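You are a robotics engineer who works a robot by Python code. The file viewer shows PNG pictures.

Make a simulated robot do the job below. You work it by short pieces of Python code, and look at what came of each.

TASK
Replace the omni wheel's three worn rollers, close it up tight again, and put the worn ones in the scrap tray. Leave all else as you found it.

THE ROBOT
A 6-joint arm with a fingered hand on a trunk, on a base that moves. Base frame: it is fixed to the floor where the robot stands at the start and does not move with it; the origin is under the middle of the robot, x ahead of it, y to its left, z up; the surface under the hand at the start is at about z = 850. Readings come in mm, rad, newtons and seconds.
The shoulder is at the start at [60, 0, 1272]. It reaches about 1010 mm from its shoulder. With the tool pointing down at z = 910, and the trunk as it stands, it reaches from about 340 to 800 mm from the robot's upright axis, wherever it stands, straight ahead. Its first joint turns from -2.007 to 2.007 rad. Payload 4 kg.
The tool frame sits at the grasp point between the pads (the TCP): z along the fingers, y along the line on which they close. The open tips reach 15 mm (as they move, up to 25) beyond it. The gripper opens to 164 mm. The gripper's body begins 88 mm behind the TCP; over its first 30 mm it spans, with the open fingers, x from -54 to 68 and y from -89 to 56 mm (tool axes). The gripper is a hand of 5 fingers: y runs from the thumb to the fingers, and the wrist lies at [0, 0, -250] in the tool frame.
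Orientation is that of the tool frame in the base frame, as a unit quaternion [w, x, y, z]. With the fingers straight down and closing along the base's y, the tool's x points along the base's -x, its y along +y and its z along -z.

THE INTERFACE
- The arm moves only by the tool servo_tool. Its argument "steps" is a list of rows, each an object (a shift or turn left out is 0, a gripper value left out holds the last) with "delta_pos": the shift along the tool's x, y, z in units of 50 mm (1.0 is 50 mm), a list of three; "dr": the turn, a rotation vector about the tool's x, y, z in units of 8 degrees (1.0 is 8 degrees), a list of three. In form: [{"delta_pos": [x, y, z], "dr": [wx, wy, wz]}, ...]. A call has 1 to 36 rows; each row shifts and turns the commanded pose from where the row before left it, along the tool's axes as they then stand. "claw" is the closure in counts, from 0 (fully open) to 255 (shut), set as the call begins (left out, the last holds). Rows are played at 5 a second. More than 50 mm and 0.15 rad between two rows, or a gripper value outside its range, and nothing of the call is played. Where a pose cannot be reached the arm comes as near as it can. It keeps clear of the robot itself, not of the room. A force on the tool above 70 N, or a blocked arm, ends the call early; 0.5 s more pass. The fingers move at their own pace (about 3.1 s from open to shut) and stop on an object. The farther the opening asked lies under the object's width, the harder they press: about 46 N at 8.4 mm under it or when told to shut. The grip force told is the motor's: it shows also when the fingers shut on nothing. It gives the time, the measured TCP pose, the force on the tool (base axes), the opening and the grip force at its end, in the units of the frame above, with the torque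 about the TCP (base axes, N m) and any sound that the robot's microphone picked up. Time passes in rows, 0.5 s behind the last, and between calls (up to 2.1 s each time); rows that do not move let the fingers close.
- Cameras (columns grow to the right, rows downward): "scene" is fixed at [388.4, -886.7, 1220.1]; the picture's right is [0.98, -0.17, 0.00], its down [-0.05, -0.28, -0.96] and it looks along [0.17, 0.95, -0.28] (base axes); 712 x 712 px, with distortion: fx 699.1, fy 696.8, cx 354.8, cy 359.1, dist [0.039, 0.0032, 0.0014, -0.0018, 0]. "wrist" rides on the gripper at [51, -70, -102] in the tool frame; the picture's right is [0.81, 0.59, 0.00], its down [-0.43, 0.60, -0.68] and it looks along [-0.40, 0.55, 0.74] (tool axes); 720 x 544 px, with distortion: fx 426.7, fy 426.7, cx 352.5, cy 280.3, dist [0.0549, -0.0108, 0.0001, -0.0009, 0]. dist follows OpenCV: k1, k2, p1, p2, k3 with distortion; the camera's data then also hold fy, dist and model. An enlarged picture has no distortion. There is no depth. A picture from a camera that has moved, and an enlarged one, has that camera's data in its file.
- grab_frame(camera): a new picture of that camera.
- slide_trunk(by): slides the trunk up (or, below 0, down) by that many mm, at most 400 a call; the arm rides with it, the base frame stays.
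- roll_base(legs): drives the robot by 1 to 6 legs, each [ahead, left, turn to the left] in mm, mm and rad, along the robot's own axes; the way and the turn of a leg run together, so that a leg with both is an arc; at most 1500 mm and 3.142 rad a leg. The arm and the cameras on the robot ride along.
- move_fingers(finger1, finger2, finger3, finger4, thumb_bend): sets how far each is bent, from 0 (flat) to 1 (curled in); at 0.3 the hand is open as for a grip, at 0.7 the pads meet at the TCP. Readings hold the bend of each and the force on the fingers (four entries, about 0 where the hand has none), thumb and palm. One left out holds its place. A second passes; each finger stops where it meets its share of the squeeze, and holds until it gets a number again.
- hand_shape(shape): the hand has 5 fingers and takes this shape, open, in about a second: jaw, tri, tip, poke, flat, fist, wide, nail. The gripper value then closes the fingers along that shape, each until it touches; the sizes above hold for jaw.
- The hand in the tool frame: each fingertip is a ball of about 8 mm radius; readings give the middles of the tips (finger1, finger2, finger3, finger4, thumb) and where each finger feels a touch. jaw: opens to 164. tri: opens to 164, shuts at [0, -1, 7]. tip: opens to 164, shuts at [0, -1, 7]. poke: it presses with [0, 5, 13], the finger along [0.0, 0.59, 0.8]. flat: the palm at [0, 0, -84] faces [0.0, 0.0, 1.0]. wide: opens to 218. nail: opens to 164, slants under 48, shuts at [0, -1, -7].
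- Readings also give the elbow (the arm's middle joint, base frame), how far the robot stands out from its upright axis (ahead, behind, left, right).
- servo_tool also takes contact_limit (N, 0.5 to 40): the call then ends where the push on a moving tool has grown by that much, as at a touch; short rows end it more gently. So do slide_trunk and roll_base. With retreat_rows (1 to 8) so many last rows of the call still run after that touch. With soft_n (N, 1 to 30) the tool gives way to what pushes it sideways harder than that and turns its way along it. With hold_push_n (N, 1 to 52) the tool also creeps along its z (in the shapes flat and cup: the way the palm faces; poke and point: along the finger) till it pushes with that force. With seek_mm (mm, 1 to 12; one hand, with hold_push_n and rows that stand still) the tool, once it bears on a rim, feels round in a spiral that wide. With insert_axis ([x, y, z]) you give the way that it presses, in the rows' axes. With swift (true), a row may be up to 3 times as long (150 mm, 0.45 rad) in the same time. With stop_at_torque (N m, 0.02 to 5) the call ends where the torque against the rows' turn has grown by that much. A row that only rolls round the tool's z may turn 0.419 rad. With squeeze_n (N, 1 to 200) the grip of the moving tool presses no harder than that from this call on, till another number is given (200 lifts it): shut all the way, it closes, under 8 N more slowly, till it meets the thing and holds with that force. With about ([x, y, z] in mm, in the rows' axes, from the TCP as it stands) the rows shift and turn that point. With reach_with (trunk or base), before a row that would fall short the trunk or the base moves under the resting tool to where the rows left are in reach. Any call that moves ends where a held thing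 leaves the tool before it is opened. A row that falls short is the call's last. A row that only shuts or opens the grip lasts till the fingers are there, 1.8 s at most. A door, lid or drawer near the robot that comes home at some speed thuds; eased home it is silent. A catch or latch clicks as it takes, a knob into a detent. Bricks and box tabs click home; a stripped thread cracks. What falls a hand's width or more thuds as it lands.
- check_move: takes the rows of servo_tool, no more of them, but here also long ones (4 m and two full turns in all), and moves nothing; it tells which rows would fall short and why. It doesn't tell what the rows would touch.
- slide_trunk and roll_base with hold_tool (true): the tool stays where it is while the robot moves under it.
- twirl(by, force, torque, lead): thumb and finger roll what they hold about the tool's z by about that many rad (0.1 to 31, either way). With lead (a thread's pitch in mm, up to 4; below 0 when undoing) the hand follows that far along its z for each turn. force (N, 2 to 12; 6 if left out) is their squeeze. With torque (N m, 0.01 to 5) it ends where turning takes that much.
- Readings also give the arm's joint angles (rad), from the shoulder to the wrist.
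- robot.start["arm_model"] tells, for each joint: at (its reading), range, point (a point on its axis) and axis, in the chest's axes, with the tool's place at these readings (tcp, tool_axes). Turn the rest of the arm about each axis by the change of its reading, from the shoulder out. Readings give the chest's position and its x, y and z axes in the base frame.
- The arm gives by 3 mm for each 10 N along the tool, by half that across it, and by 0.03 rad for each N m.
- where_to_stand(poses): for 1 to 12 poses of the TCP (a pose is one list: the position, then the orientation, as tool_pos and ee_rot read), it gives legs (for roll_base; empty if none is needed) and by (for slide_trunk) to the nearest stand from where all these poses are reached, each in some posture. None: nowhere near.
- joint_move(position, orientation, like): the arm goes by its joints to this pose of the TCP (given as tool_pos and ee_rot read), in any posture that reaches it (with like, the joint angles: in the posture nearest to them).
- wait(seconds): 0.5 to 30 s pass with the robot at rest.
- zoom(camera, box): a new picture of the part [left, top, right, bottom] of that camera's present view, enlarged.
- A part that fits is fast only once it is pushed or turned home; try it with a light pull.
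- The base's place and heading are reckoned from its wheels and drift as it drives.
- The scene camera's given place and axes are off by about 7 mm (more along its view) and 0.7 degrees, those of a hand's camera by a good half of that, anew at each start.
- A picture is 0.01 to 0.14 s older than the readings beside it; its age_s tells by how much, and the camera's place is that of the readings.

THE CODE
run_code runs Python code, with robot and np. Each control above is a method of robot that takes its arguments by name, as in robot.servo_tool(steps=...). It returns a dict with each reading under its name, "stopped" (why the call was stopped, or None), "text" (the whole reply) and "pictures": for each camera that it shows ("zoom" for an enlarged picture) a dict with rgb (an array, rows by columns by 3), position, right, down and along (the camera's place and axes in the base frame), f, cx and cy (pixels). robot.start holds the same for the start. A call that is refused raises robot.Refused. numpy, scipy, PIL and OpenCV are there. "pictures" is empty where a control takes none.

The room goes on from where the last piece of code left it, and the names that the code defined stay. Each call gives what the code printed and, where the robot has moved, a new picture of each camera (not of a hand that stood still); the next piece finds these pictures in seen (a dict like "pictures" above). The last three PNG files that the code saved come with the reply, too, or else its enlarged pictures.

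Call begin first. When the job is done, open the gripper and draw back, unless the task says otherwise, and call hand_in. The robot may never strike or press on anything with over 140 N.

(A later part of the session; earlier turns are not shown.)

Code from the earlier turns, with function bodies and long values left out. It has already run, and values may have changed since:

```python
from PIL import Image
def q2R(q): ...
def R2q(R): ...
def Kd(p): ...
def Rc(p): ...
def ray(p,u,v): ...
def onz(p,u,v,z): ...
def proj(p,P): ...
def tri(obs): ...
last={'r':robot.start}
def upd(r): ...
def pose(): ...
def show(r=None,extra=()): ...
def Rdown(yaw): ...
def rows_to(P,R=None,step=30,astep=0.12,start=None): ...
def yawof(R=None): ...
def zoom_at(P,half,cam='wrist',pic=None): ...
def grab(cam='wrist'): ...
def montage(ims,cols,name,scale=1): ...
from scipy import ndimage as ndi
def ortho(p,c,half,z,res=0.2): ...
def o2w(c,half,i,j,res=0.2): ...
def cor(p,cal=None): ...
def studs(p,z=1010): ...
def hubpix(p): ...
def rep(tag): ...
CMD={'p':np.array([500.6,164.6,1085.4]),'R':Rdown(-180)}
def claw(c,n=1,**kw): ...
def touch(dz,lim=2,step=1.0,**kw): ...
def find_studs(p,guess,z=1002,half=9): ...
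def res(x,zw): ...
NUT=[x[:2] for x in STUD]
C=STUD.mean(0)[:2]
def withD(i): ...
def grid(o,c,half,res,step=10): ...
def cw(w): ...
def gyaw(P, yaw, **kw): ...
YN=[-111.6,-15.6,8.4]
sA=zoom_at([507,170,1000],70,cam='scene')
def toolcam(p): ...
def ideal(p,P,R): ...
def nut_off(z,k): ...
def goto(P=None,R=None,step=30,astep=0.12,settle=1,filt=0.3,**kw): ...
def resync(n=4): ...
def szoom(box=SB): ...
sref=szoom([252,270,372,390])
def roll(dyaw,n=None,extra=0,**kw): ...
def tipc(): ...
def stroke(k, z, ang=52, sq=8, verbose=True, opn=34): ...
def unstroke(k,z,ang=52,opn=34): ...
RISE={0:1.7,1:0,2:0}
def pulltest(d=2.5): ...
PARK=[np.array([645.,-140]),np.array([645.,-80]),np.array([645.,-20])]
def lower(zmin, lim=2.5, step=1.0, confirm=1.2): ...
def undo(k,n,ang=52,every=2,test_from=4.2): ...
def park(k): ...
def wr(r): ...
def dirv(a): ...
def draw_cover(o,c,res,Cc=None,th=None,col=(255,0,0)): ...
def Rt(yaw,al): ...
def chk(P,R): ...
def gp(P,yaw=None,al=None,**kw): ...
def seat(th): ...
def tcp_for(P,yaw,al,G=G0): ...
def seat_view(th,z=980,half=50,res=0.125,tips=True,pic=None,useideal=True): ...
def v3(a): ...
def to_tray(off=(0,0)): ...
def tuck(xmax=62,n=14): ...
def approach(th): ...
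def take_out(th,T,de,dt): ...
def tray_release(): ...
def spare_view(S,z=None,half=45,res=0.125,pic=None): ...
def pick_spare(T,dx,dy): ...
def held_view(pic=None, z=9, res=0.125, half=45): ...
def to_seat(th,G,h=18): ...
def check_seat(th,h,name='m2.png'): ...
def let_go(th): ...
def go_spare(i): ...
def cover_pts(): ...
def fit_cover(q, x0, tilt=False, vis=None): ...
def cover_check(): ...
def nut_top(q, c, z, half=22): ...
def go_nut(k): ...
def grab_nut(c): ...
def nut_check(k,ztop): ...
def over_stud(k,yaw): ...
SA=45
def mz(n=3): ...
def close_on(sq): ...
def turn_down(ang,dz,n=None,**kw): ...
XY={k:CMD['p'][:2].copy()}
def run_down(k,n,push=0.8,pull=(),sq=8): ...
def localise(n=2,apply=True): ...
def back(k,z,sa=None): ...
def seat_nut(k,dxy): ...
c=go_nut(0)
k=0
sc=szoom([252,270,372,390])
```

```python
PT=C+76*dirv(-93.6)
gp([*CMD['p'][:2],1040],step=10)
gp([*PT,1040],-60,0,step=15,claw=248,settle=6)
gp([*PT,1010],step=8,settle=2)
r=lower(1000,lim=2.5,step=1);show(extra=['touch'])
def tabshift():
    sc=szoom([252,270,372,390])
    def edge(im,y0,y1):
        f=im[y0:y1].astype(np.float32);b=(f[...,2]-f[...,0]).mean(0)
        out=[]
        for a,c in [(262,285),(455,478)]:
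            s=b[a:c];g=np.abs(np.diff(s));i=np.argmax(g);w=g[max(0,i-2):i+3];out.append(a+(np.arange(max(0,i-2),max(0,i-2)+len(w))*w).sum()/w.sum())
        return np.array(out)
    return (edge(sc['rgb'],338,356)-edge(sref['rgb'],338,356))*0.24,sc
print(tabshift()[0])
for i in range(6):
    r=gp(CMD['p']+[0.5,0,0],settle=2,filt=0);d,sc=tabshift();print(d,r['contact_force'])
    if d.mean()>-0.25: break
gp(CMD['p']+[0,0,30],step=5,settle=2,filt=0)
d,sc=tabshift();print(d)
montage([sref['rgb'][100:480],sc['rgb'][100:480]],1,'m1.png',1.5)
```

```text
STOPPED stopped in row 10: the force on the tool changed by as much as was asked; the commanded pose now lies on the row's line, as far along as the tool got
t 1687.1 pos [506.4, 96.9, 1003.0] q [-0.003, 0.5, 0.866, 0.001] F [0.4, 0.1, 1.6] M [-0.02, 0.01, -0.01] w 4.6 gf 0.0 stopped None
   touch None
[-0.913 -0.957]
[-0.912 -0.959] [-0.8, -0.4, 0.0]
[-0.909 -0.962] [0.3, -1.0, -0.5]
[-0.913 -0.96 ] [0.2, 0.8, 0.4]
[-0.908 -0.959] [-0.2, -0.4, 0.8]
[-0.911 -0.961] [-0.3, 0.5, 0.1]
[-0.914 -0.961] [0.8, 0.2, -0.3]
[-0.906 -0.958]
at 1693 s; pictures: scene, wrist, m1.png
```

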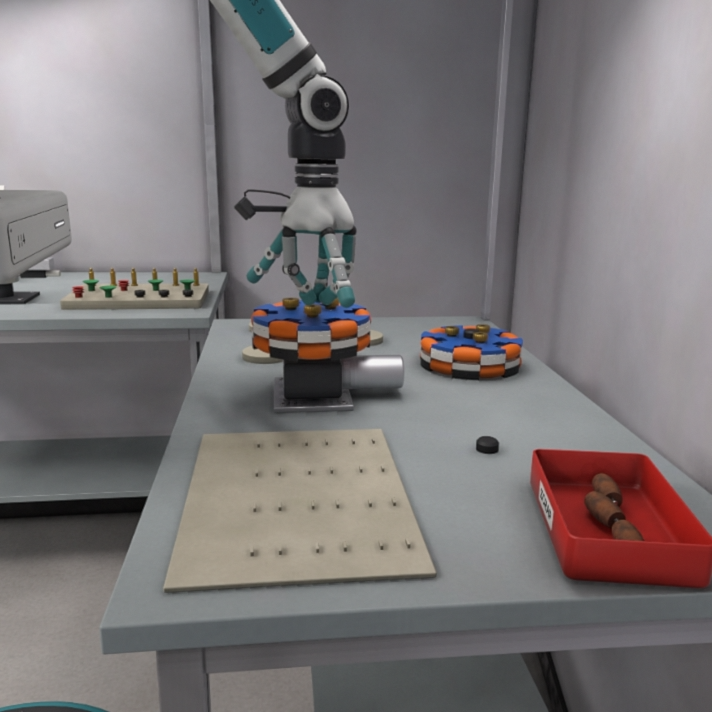

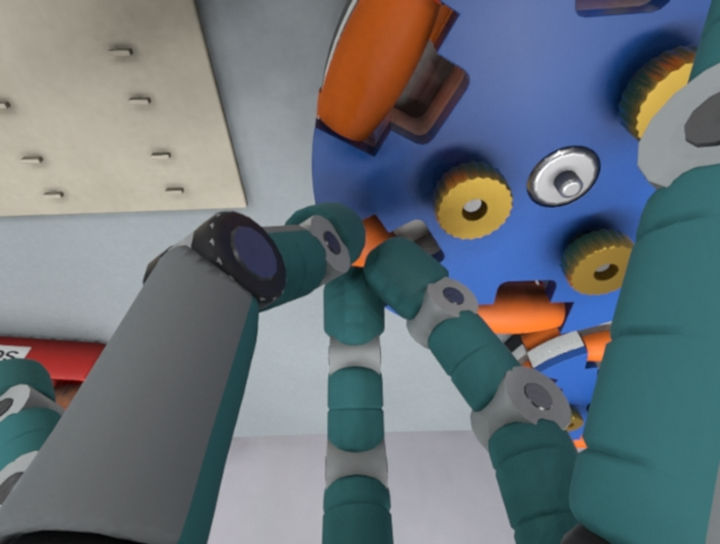

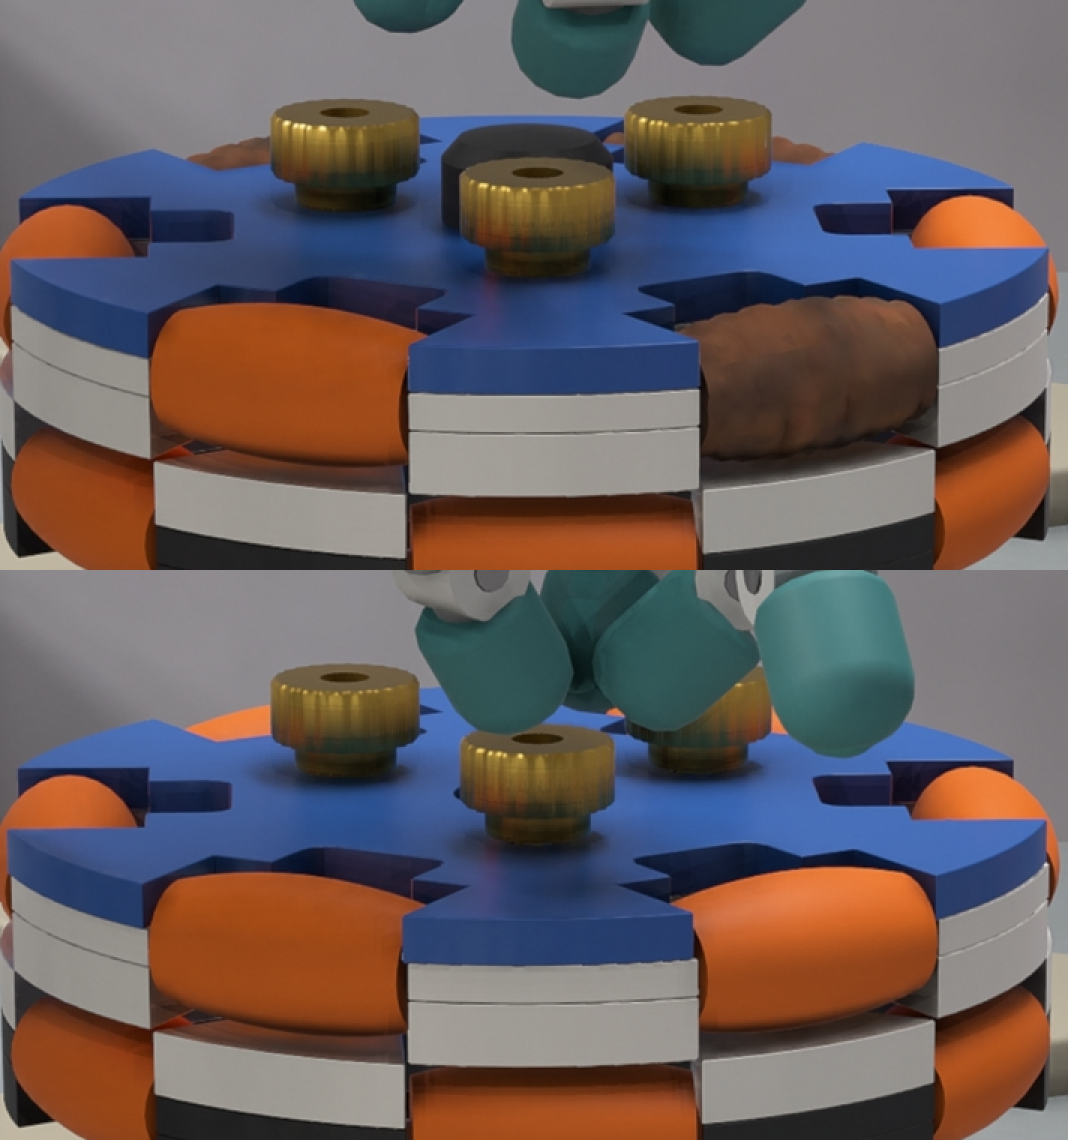

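```python
gp([*(PT-[1,0]),1006],step=6,settle=2,filt=0)
for i in range(8):
    r=gp(CMD['p']-[0,0,0.7],settle=3,filt=0)
    if r['mean force'][2]>2.2: break
show(extra=['touch','mean force'])
print(tabshift()[0])
for i in range(7):
    r=gp(CMD['p']+[0.5,0,0],settle=2,filt=0);d,sc=tabshift();print(d,r['contact_force'])
    if d.mean()>-0.3: break
gp(CMD['p']+[0,0,30],step=5,settle=2,filt=0)
d,sc=tabshift();print(d)
montage([sref['rgb'][100:480],sc['rgb'][100:480]],1,'m1.png',1.5)
```

```text
t 1699.5 pos [505.7, 97.1, 1003.7] q [-0.003, 0.5, 0.866, 0.001] F [0.7, 0.7, 2.4] M [0.05, -0.01, 0.01] w 4.6 gf 0.2 stopped None
   touch [None, [2.0, 9.4, 12.8], None, None, None]
   mean force [0.24, 0.81, 2.49]
[-0.932 -0.809]
[-0.932 -0.813] [-0.1, 0.0, 3.7]
[-0.905 -0.955] [-0.4, 0.6, 2.6]
[-0.906 -0.955] [0.7, 0.7, 2.2]
[-0.908 -0.956] [-0.8, 0.5, 2.5]
[-0.913 -0.83 ] [-1.4, 0.3, 2.6]
[-0.706 -0.571] [-0.5, -0.3, 2.6]
[-0.493 -0.499] [0.0, 0.3, 3.2]
[-0.452 -0.33 ]
at 1707 s; pictures: scene, wrist, m1.png
```

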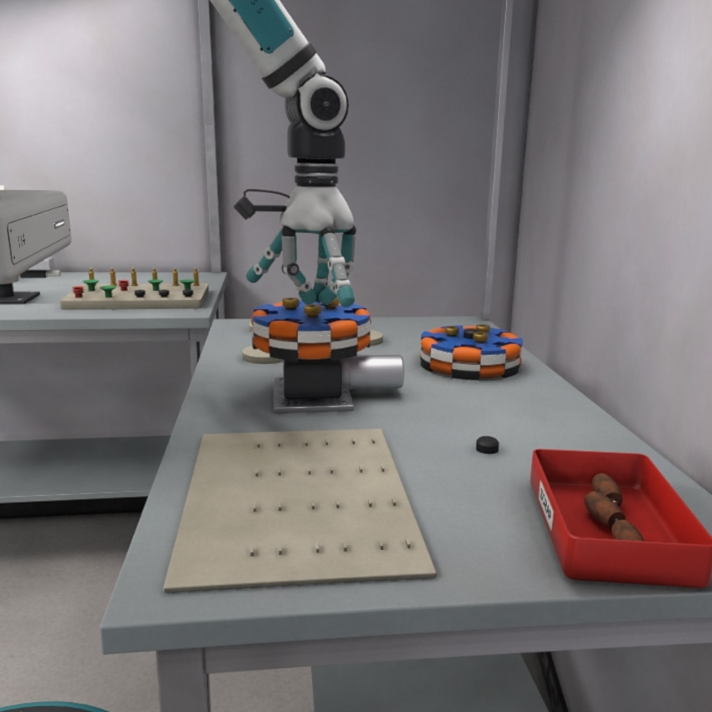

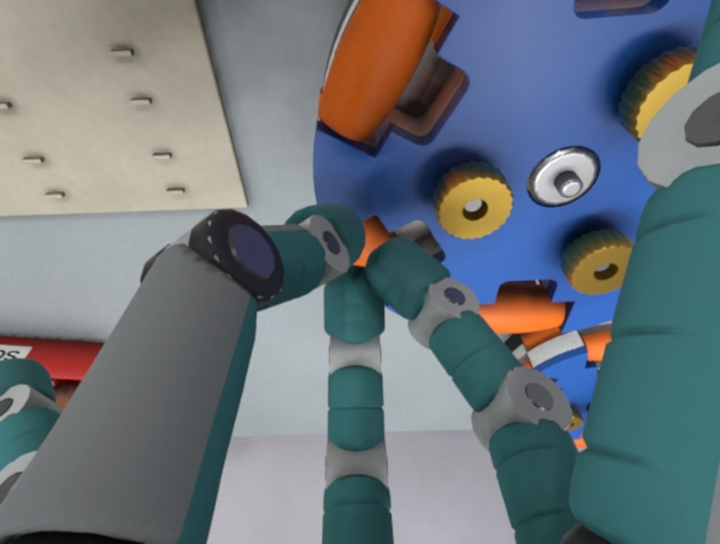

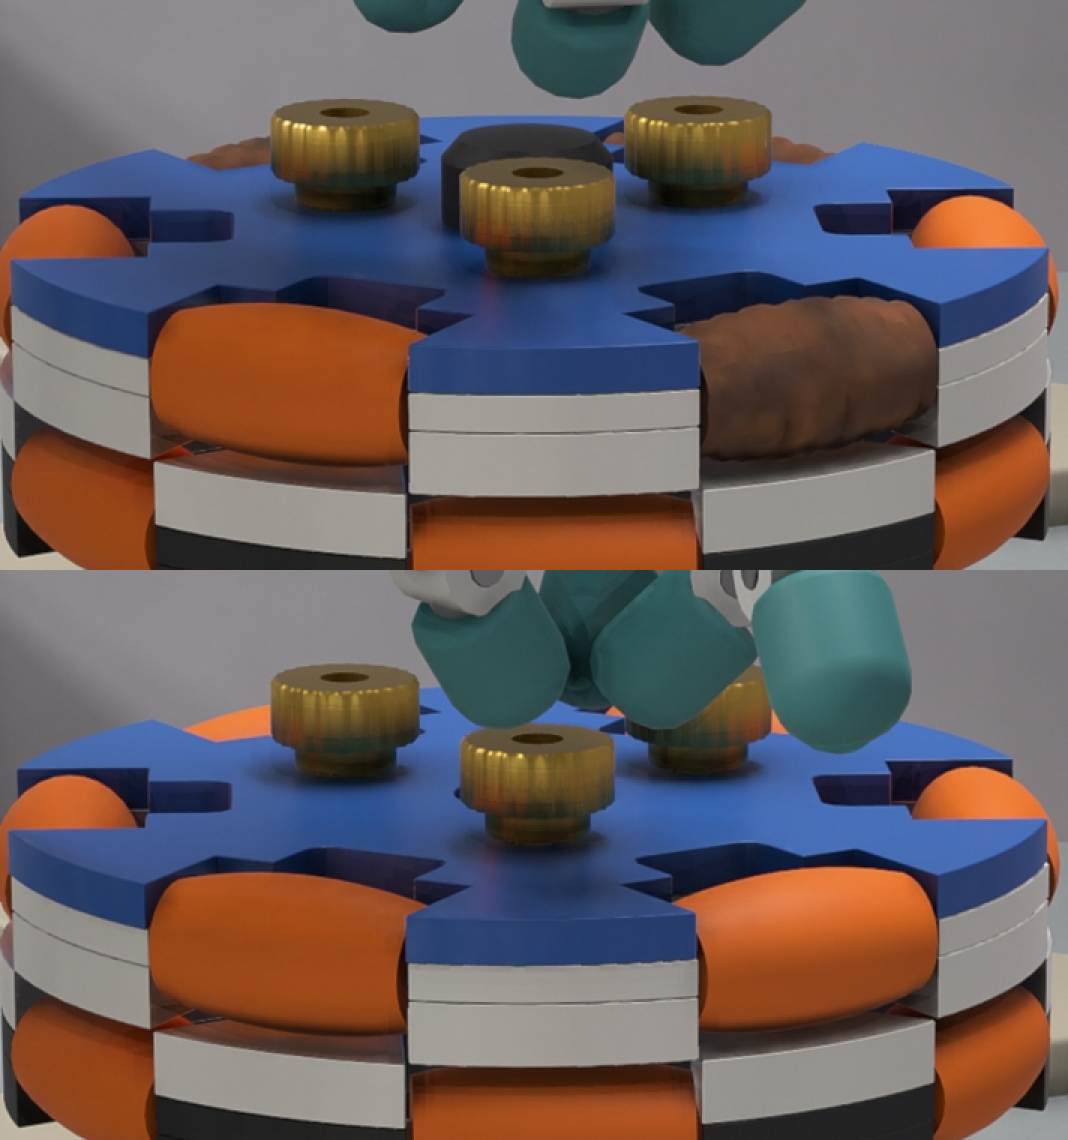

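```python
def to_nut(k):
    gp([*CMD['p'][:2],1040],step=10,claw=cw(36))
    gp([*NUT[k],1032],YN[k]+SA,0,step=15,settle=3)
    localise(2)
    XY[k]=NUT[k].copy()
    gp([*NUT[k],1016],step=6,filt=0)
    r=gp([*NUT[k],1006.6+RISE[k]],step=2,settle=2,contact_limit=3,filt=0);show()
def back(k,z,sa=None):
    sa=SA if sa is None else sa
    claw(cw(34),1)
    goto([*XY[k],z+0.5],settle=0,filt=0)
    r=roll(YN[k]+sa-CMD['yaw'],extra=1)
    dz=r['tool_pos'][2]-CMD['p'][2]
    CMD['p']=CMD['p']+[0,0,0.4*dz]
    if abs(dz)>0.8: goto([*XY[k],z+0.5],settle=0,filt=0)
    return r
def slow_stroke(k,sq=12,stepdeg=10,lim=0.12):
    close_on(sq);out=[]
    while CMD['yaw']>YN[k]-SA+1:
        r=turn_down(stepdeg,1.25*stepdeg/360,n=2);RISE[k]-=1.25*stepdeg/360
        m=r['moment'][2]
        if m>0.06: m=mz(3)
        out.append(round(m,2))
        if m>lim: print(round(RISE[k],2),out,r['contact_force'],'SEATED');return True
    print(round(RISE[k],2),out,r['contact_force']);return False
k=0;RISE[0]=1.05
to_nut(k)
run_down(k,2,push=0.2)
for i in range(4):
    if slow_stroke(k): break
    back(k,1006+max(0,RISE[k]))
z0=zoom_at([*NUT[k],1000],60);Image.fromarray(z0['rgb']).save('m2.png')
sc=szoom([252,270,372,390]);montage([sref['rgb'][100:400],sc['rgb'][100:400]],1,'m1.png',1.6)
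print(CMD['yaw']-YN[k])
```

```text
by cover [ 0.609  0.067 -0.206] 75 0.54 by reading [-0.067 -0.28   0.63 ] [-0.288 -1.36  -0.373]
by cover [-0.8    0.252  0.63 ] 78 0.46 by reading [-0.467  1.62   1.33 ] [-1.888 -0.46   0.927]
t 1713.2 pos [507.0, 137.1, 1006.9] q [-0.003, 0.548, 0.837, 0.003] F [-0.1, -0.1, 0.4] M [-0.02, 0.01, 0.0] w 35.1 gf 0.0 stopped None
0.74 [-4.0, 1.5, 0.4] 0.05 21.2 1006.7
0.43 [1.1, -0.2, 0.9] 0.05 21.2 1006.1
0.11 [0.01, 0.05, 0.0, 0.01, 0.04, 0.01, 0.02, 0.0, 0.05] [0.5, -0.8, -0.3]
-0.2 [0.02, 0.05, 0.04, 0.05, 0.02, 0.03, 0.04, 0.01, 0.03] [-0.4, -0.1, 3.0]
-0.44 [0.05, 0.03, 0.05, 0.04, 0.05, 0.11, 0.16] [-2.4, 3.0, -0.7] SEATED
-25.0
at 1764 s; pictures: scene, wrist, m2.png, m1.png
```

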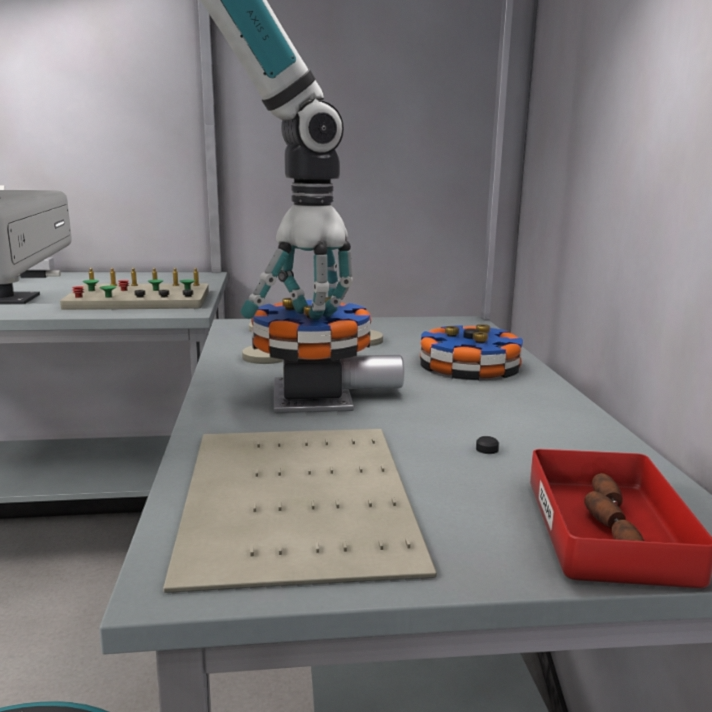

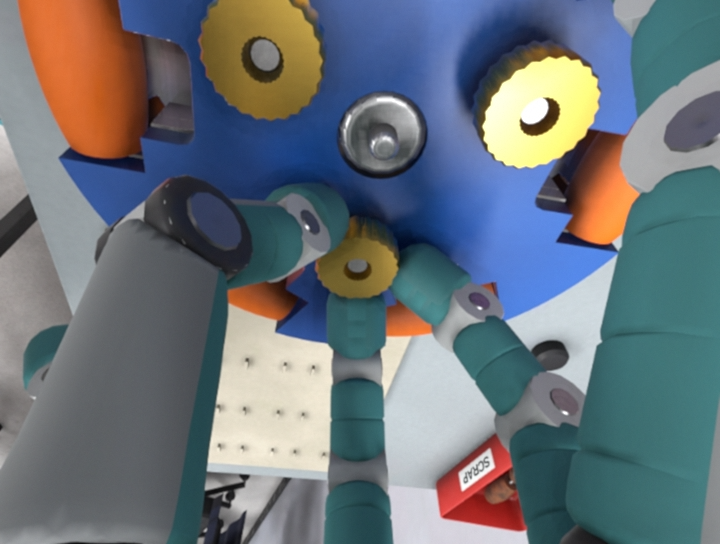

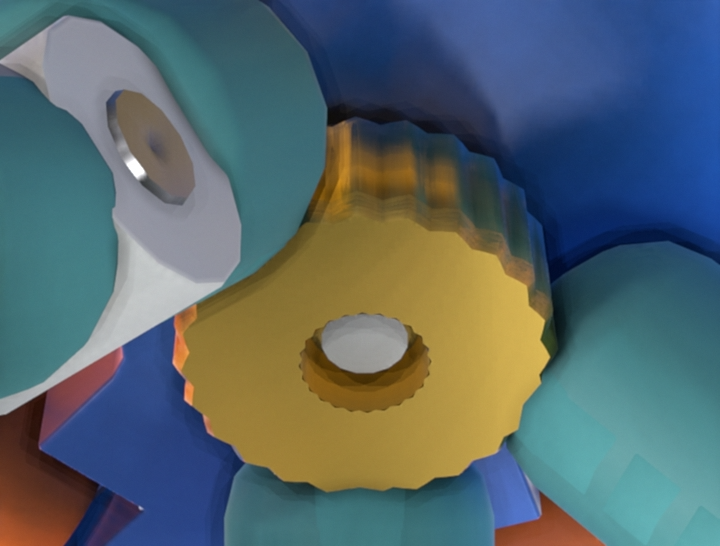

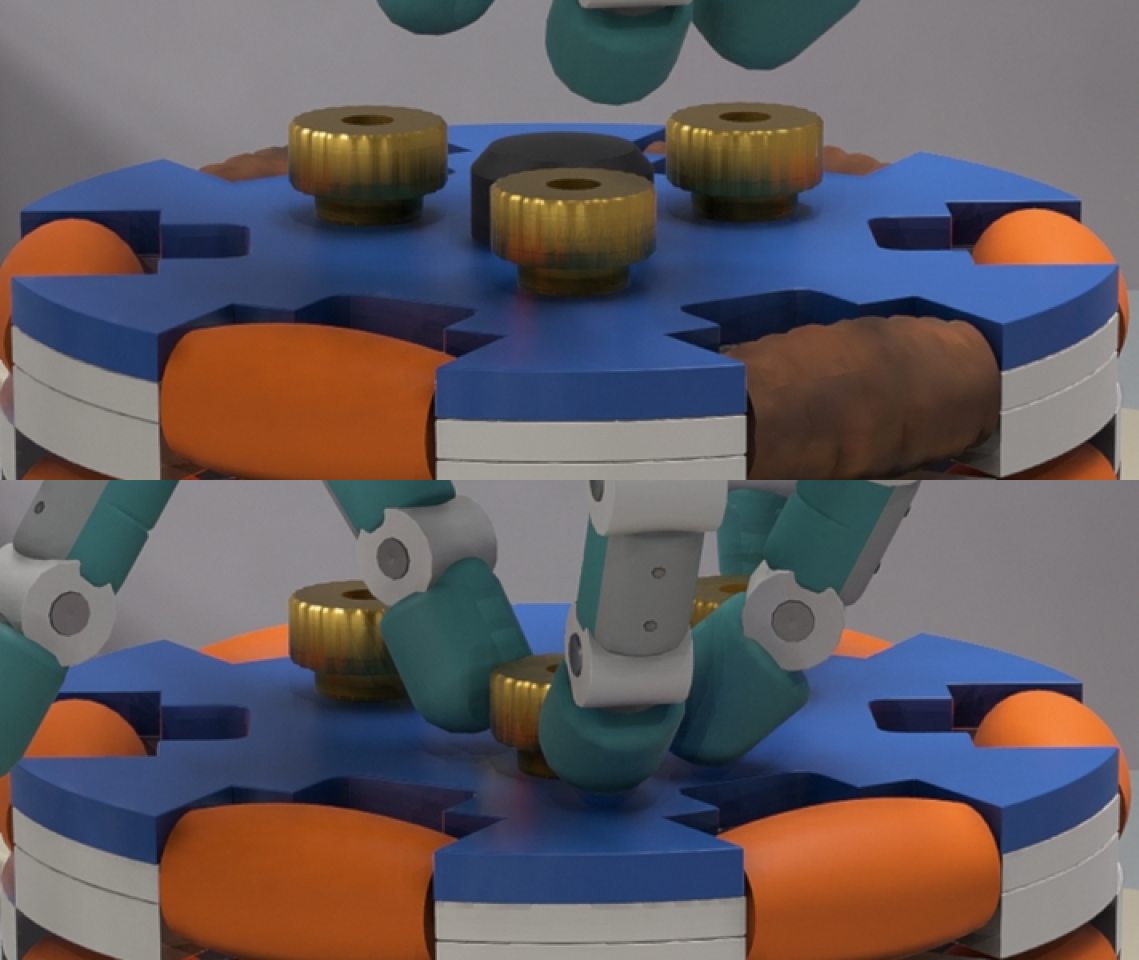

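```python
def knurl(k,N=None):
    z=zoom_at([*NUT[k],1000],60);q=ideal(z,CMD['p'],Rdown(yawof()))
    c,s,v=nut_top(q,CMD['p'][:2],1004.3)
    o=ortho(q,c,16,1004.3,0.05).astype(np.float32);n=o.shape[0]
    a=np.linspace(0,2*np.pi,720,endpoint=False)
    # use the hole's scalloped edge, which is always visible
    rr=np.arange(3.7,5.0,0.05)
    X=n/2-.5+np.outer(rr,np.cos(a))/.05;Y=n/2-.5-np.outer(rr,np.sin(a))/.05
    g=ndi.map_coordinates(o[...,0]+o[...,1],[Y,X],order=1).mean(0)
    F=np.fft.rfft(g-g.mean());N=N or 15+int(np.argmax(np.abs(F[15:40])))
    return N,round(float(-np.degrees(np.angle(F[N]))/N),2),round(float(np.abs(F[N])/np.median(np.abs(F[15:40]))),1)
print(knurl(k),yawof())
r=claw(255,4,squeeze_n=20);print(mz(4),r['grip_force'],knurl(k),yawof())
for i in range(4):
    r=turn_down(4,0,n=2);m=mz(4);print(round(m,3),knurl(k),round(yawof(),1),r['grip_force'],r['contact_force'],[l for l in r['text'].split('\n') if 'sound' in l or 'heard' in l])
    if m>0.24: break
```

```text
(24, 2.4, 16.1) -136.31141265914218
0.1125 20.0 (24, 2.24, 15.0) -136.31197810528667
0.135 (24, -0.92, 15.7) -140.1 20.0 [-2.2, 0.6, 0.9] []
0.158 (24, -4.84, 13.6) -144.3 20.7 [-2.4, 0.3, -0.3] []
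0.165 (24, 6.37, 14.5) -148.2 20.1 [-3.5, 0.8, 0.4] []
0.17 (24, 3.08, 15.0) -152.1 20.2 [-3.1, 0.5, 0.2] []
at 1777 s; pictures: scene, wrist, 1743_zoom.png, 1749_zoom.png, 1755_zoom.png
```

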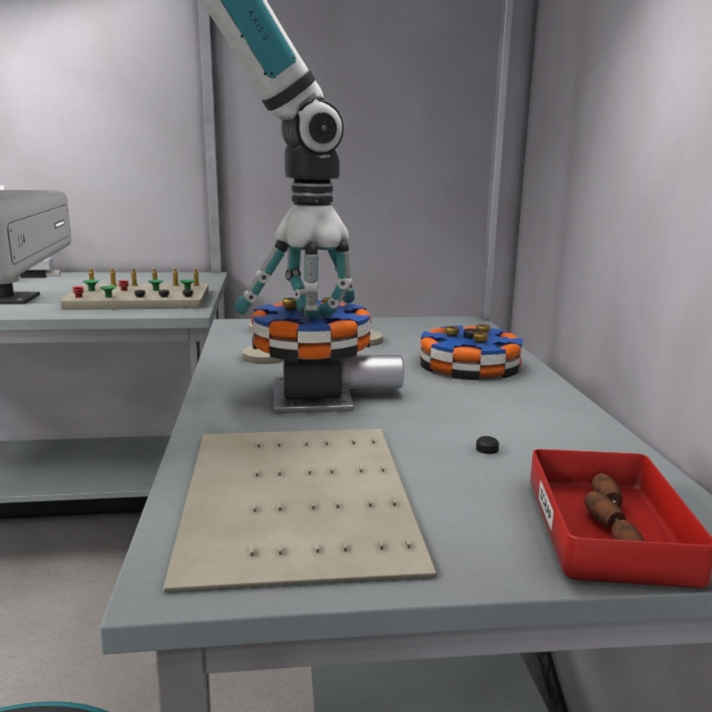

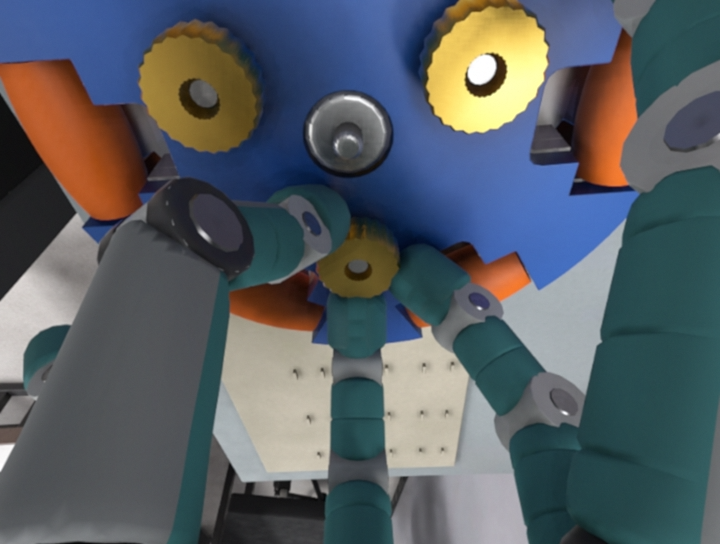

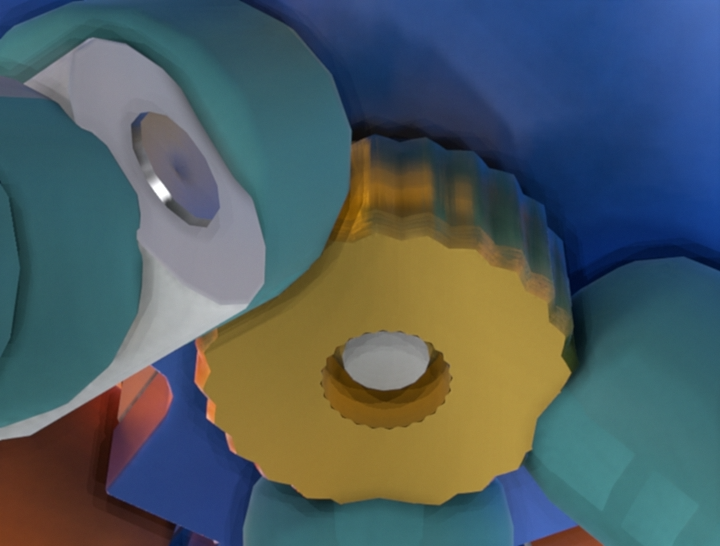

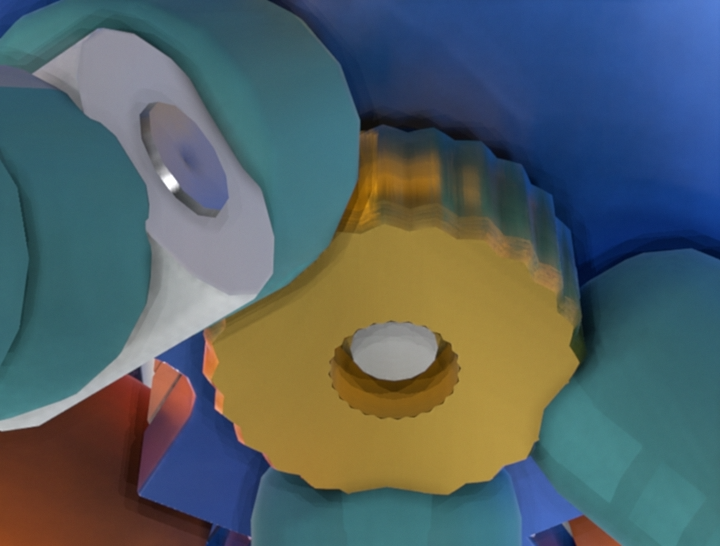

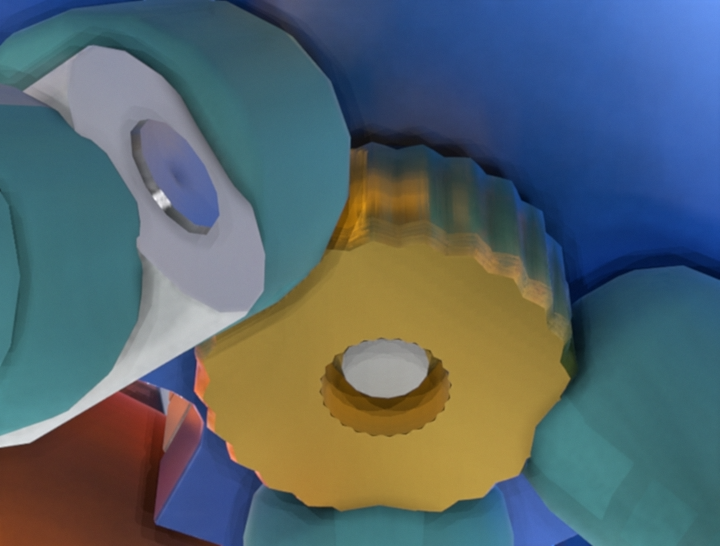

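```python
claw(cw(36),2)
gp(CMD['p']+[0,0,25],step=5,settle=1)
k=1;RISE[1]=1.0
to_nut(k)
run_down(k,2,push=0.2)
for i in range(5):
    if slow_stroke(k,sq=16,lim=0.14): break
    back(k,1006+max(0,RISE[k]))
print(CMD['yaw']-YN[k],mz(4))
claw(cw(36),2)
gp(CMD['p']+[0,0,25],step=5,settle=1);gp(CMD['p']+[0,0,30],step=15,settle=2)
import glob
first=np.array(Image.open('002_zoom.png').convert('RGB'))
def dshift(a,b,box,mm):
    x0,y0,x1,y1=box
    def g(im):
        f=im[y0:y1,x0:x1].astype(np.float32);return ((f[...,0]+f[...,1])/2-f[...,2]).mean(1)
    A=np.gradient(g(a));B=np.gradient(g(b));ss=np.arange(-8,8,0.05);i=np.arange(len(A))
    c=[np.corrcoef(A,np.interp(i+s,i,B))[0,1] for s in ss];j=int(np.argmax(c));return round(-ss[j]*mm,3),round(c[j],2)
def heights():
    now=robot.zoom(camera='scene',box=[230,270,410,420])['pictures']['zoom']['rgb'];sc=szoom([252,270,372,390])['rgb']
    print('vs first: n0',dshift(first,now,(305,190,345,212),0.385),'n1',dshift(first,now,(218,160,260,186),0.405),'n2',dshift(first,now,(376,158,418,184),0.405))
    print('vs sref: n1',dshift(sref['rgb'],sc,(200,155,262,183),0.27),'n2',dshift(sref['rgb'],sc,(435,152,497,181),0.27))
    montage([first[130:330,140:500],now[130:330,140:500]],1,'m1.png',3)
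heights()
```

```text
by cover [-0.362 -0.402 -1.51 ] 77 0.46 by reading [-0.571 -0.7    0.7  ] [ 1.18  -1.595 -1.903]
by cover [-0.542  0.363 -1.616] 75 0.48 by reading [ 0.129  0.4   -1.3  ] [ 0.78  -0.895 -2.103]
t 1792.0 pos [480.0, 192.2, 1009.4] q [-0.003, -0.258, 0.966, 0.001] F [-0.1, -0.3, -0.7] M [-0.03, 0.01, 0.02] w 37.4 gf 0.0 stopped None
0.69 [1.5, 2.9, 0.5] 0.03 21.0 1007.2
0.38 [1.2, -0.2, 0.0] 0.04 21.7 1007.9
0.06 [0.03, 0.04, 0.05, 0.02, 0.0, 0.03, 0.02, 0.02, 0.05] [0.3, 2.4, 0.8]
-0.18 [0.01, 0.06, 0.04, 0.1, 0.08, 0.11, 0.14] [-1.1, -0.8, 1.8] SEATED
-25.0 0.14
Traceback (most recent call last):
  File "code93", line 14, in <module>
    first=np.array(Image.open('002_zoom.png').convert('RGB'))
                   ~~~~~~~~~~^^^^^^^^^^^^^^^^
FileNotFoundError: [Errno 2] No such file or directory: '002_zoom.png'
at 1836 s; pictures: scene, wrist
```

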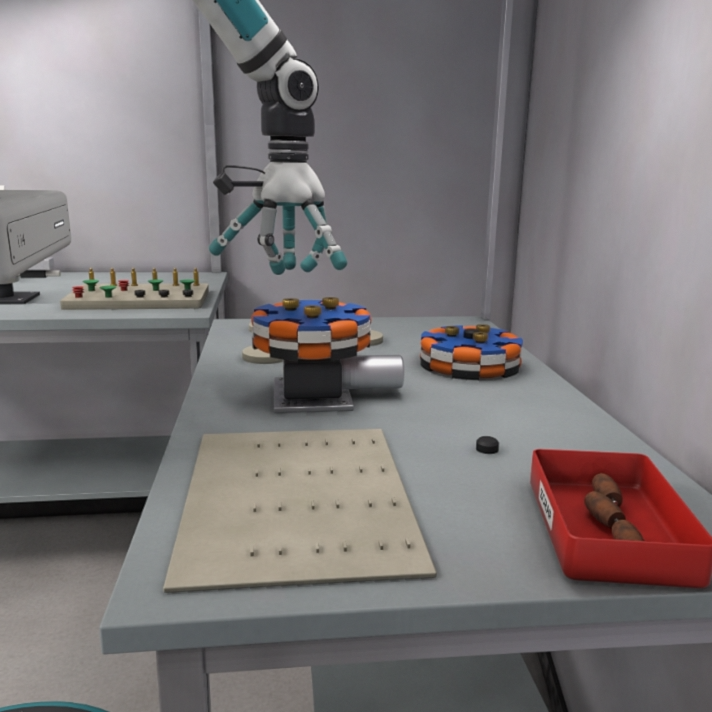

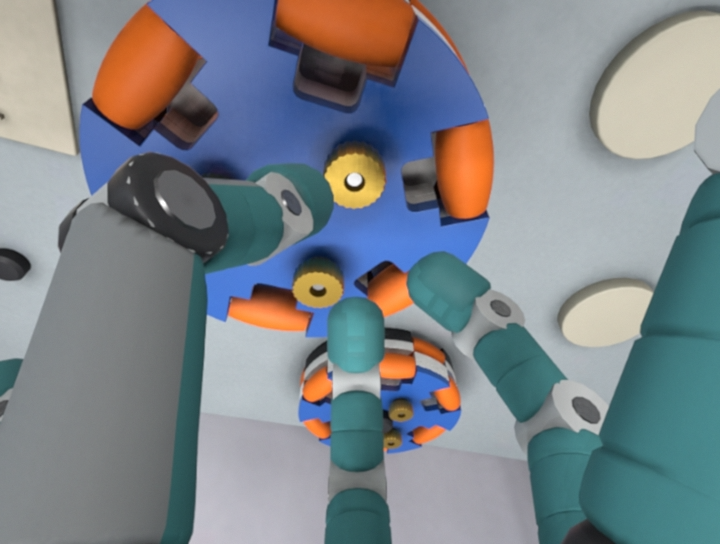

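```python
def dshift(a,b,box,mm):
    x0,y0,x1,y1=box
    def g(im):
        f=im[y0:y1,x0:x1].astype(np.float32);return ((f[...,0]+f[...,1])/2-f[...,2]).mean(1)
    A=np.gradient(g(a));B=np.gradient(g(b));ss=np.arange(-8,8,0.05);i=np.arange(len(A))
    c=[np.corrcoef(A,np.interp(i+s,i,B))[0,1] for s in ss];j=int(np.argmax(c));return round(float(-ss[j]*mm),3),round(float(c[j]),2)
def heights():
    now=zoom_at([507,170,1000],70,cam='scene')['rgb'];sc=szoom([252,270,372,390])['rgb']
    print('vs sref: n0',dshift(sref['rgb'],sc,(330,212,385,250),0.253),'n1',dshift(sref['rgb'],sc,(200,155,262,180),0.27),'n2',dshift(sref['rgb'],sc,(435,152,497,178),0.27))
    montage([sA['rgb'][310:450,190:520],now[310:450,190:520]],1,'m1.png',4)
    montage([sref['rgb'][140:310,160:540],sc[140:310,160:540]],1,'m2.png',3.5)
heights()
```

```text
vs sref: n0 (-0.683, 0.99) n1 (-0.094, 1.0) n2 (1.296, 0.99)
at 1836 s; pictures: m1.png, m2.png
```

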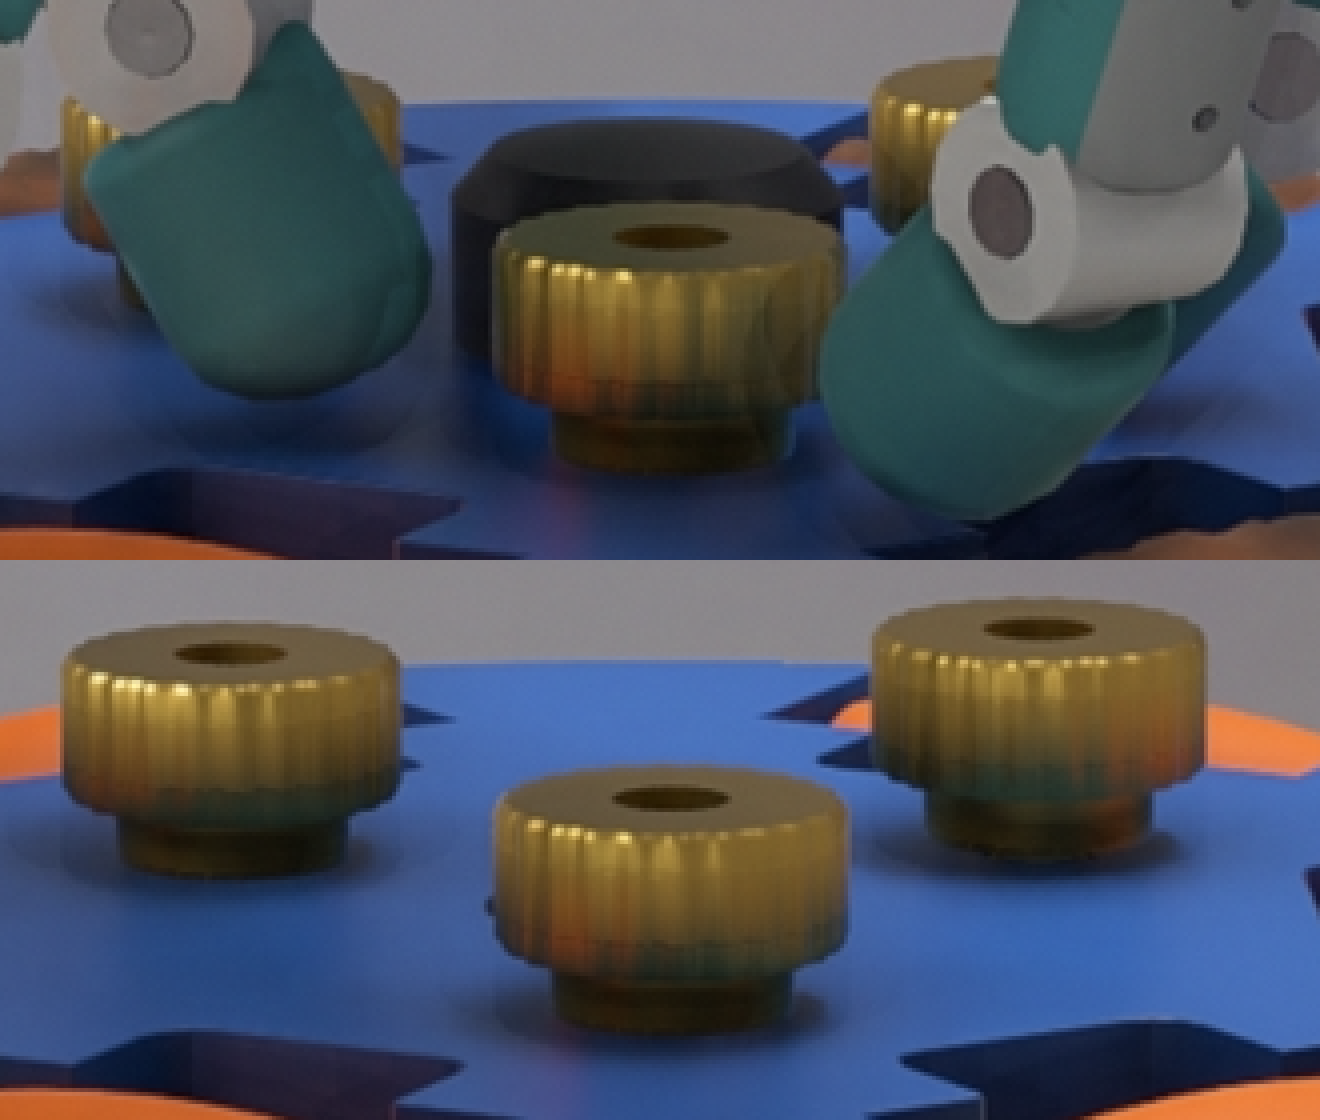

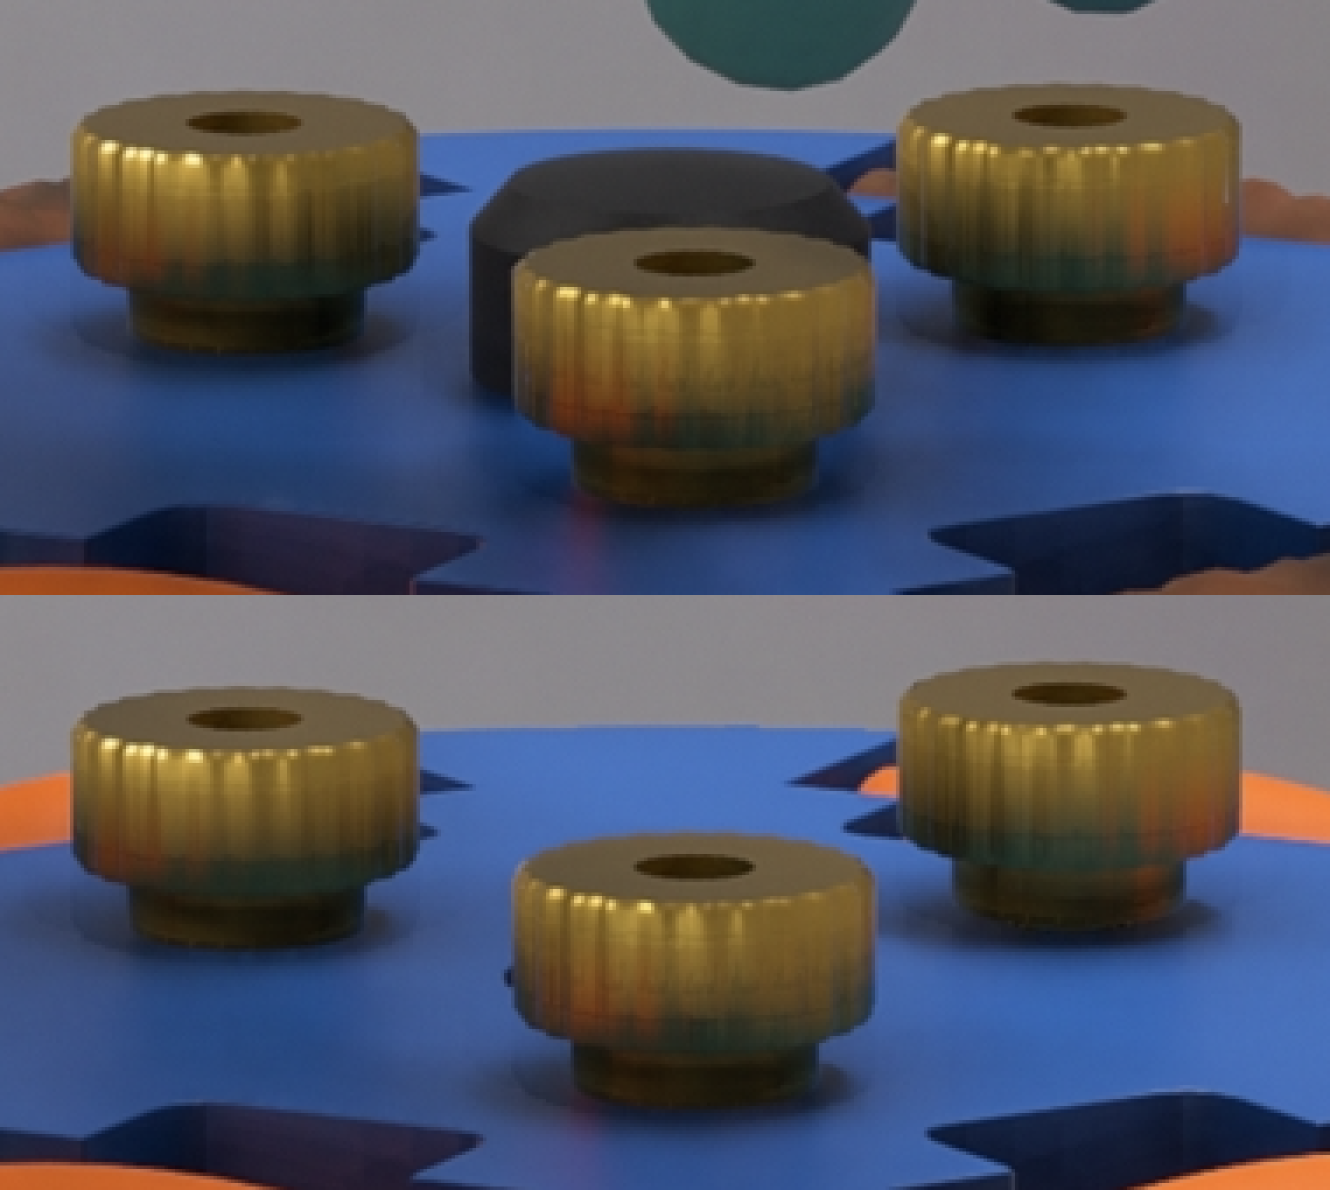

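```python
import inspect
k=2;RISE[2]=1.3;to_nut(k)
print(last['r']['text'])
```

```text
by cover [ 0.022 -0.392  0.503] 74 0.42 by reading [-0.542 -0.168 -1.05 ] [ 1.392 -1.988 -0.153]
by cover [0.285 0.524 0.695] 75 0.46 by reading [0.258 0.632 0.35 ] [ 0.392 -0.088 -0.053]
t 1844.2 pos [540.9, 189.1, 1008.8] q [0.0, -0.451, 0.893, 0.001] F [0.1, 0.0, -0.7] M [0.0, -0.02, 0.04] w 36.1 gf 0.0 stopped None
time: 1844.2
tool_pos: [540.9, 189.1, 1008.8]
ee_rot: [0.0, -0.451, 0.893, 0.001]
contact_force: [0.1, 0.0, -0.7]
mean force: [-0.04, -0.11, -0.3]
moment: [0.0, -0.02, 0.04]
gripper_width: 36.1
grip_force: 0.0
shape: tip
bend: [0.0, 0.62, 0.61, 0.0, 0.61]
finger forces: [0.0, 0.0, 0.0, 0.0, 0.0, 0.1]
fingertips: [[112.7, -36.8, -11.1], [15.1, 21.1, 6.1], [-14.9, 21.1, 6.2], [-113.0, -37.4, -10.6], [0.4, -26.0, 6.3]]
joint angles: [-0.37, 0.585, 0.0, 1.862, 0.005, 0.696, -2.142]
elbow: [272.7, 81.0, 1545.7]
joints allow a turn about the tool's z of: [5.061, -0.873]
trunk travel left (down, up): [-800.0, 190.0]
robot x, y, heading: [1.4, 0.7, -0.003]
stands out: [652.0, 308.0, 308.0, 308.0]
chest position: [2.7, 1.6, 1271.7]
chest axes: [[1.0, 0.0, -0.0015], [0.0, 1.0, -0.0016], [0.0015, 0.0016, 1.0]]
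at 1844 s; pictures: scene, wrist
```

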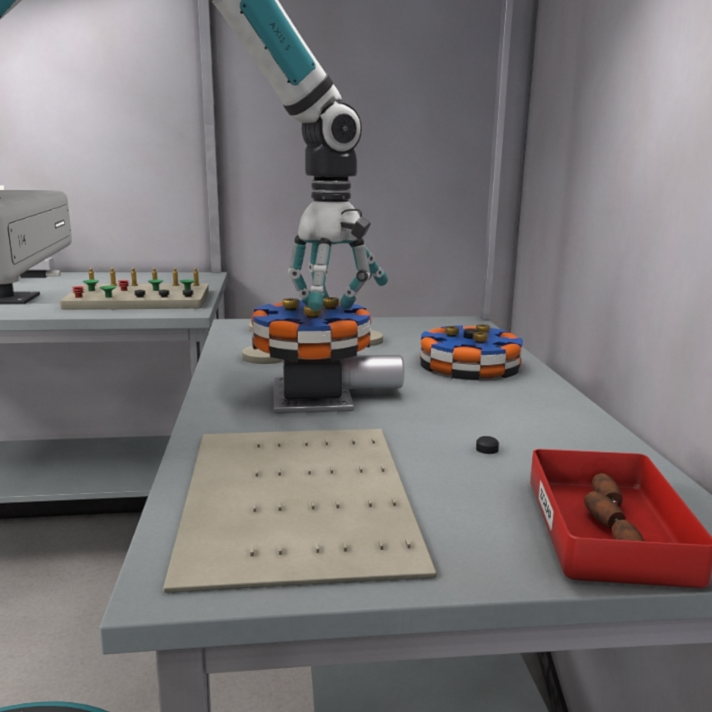

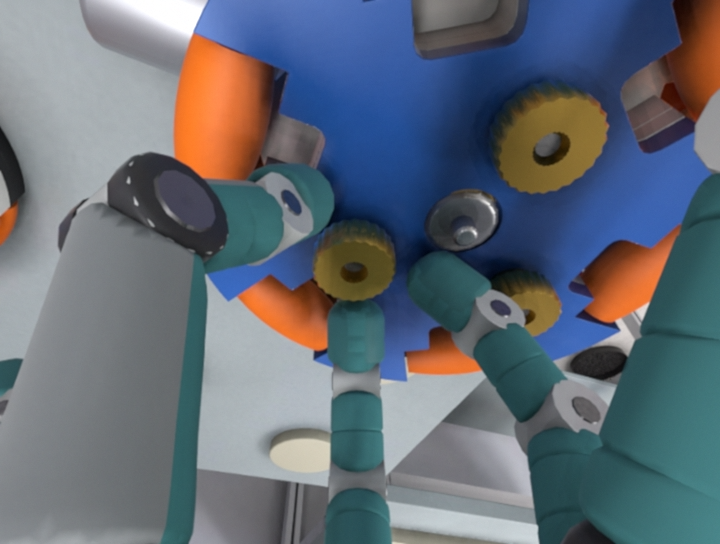

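```python
print(run_down(k,3,push=0.2))
for i in range(5):
    if slow_stroke(k,sq=16,lim=0.14): break
    back(k,1006+max(0,RISE[k]))
print(RISE,CMD['yaw']);show()
```

```text
0.99 [0.7, 1.9, 0.7] 0.06 20.9 1008.4
0.68 [1.7, 0.4, -0.3] 0.03 21.4 1006.4
0.36 [-3.0, -0.7, 0.4] 0.05 21.1 1005.8
False
0.05 [0.04, -0.01, 0.01, 0.04, 0.06, 0.05, 0.0, 0.02, 0.05] [1.0, 1.6, -0.9]
-0.26 [-0.02, 0.03, 0.04, 0.05, 0.03, 0.02, 0.04, 0.07, 0.12] [-0.9, 3.1, -0.2]
-0.37 [0.1, 0.13, 0.15] [-2.5, -0.9, 0.1] SEATED
{0: -0.4430555555555553, 1: -0.18055555555555547, 2: -0.3666666666666665} 23.4
t 1903.8 pos [541.2, 190.2, 1005.8] q [0.001, -0.205, 0.979, 0.002] F [-2.6, -1.1, -0.3] M [-0.04, 0.01, 0.15] w 20.8 gf 16.4 stopped None
at 1904 s; pictures: scene, wrist
```

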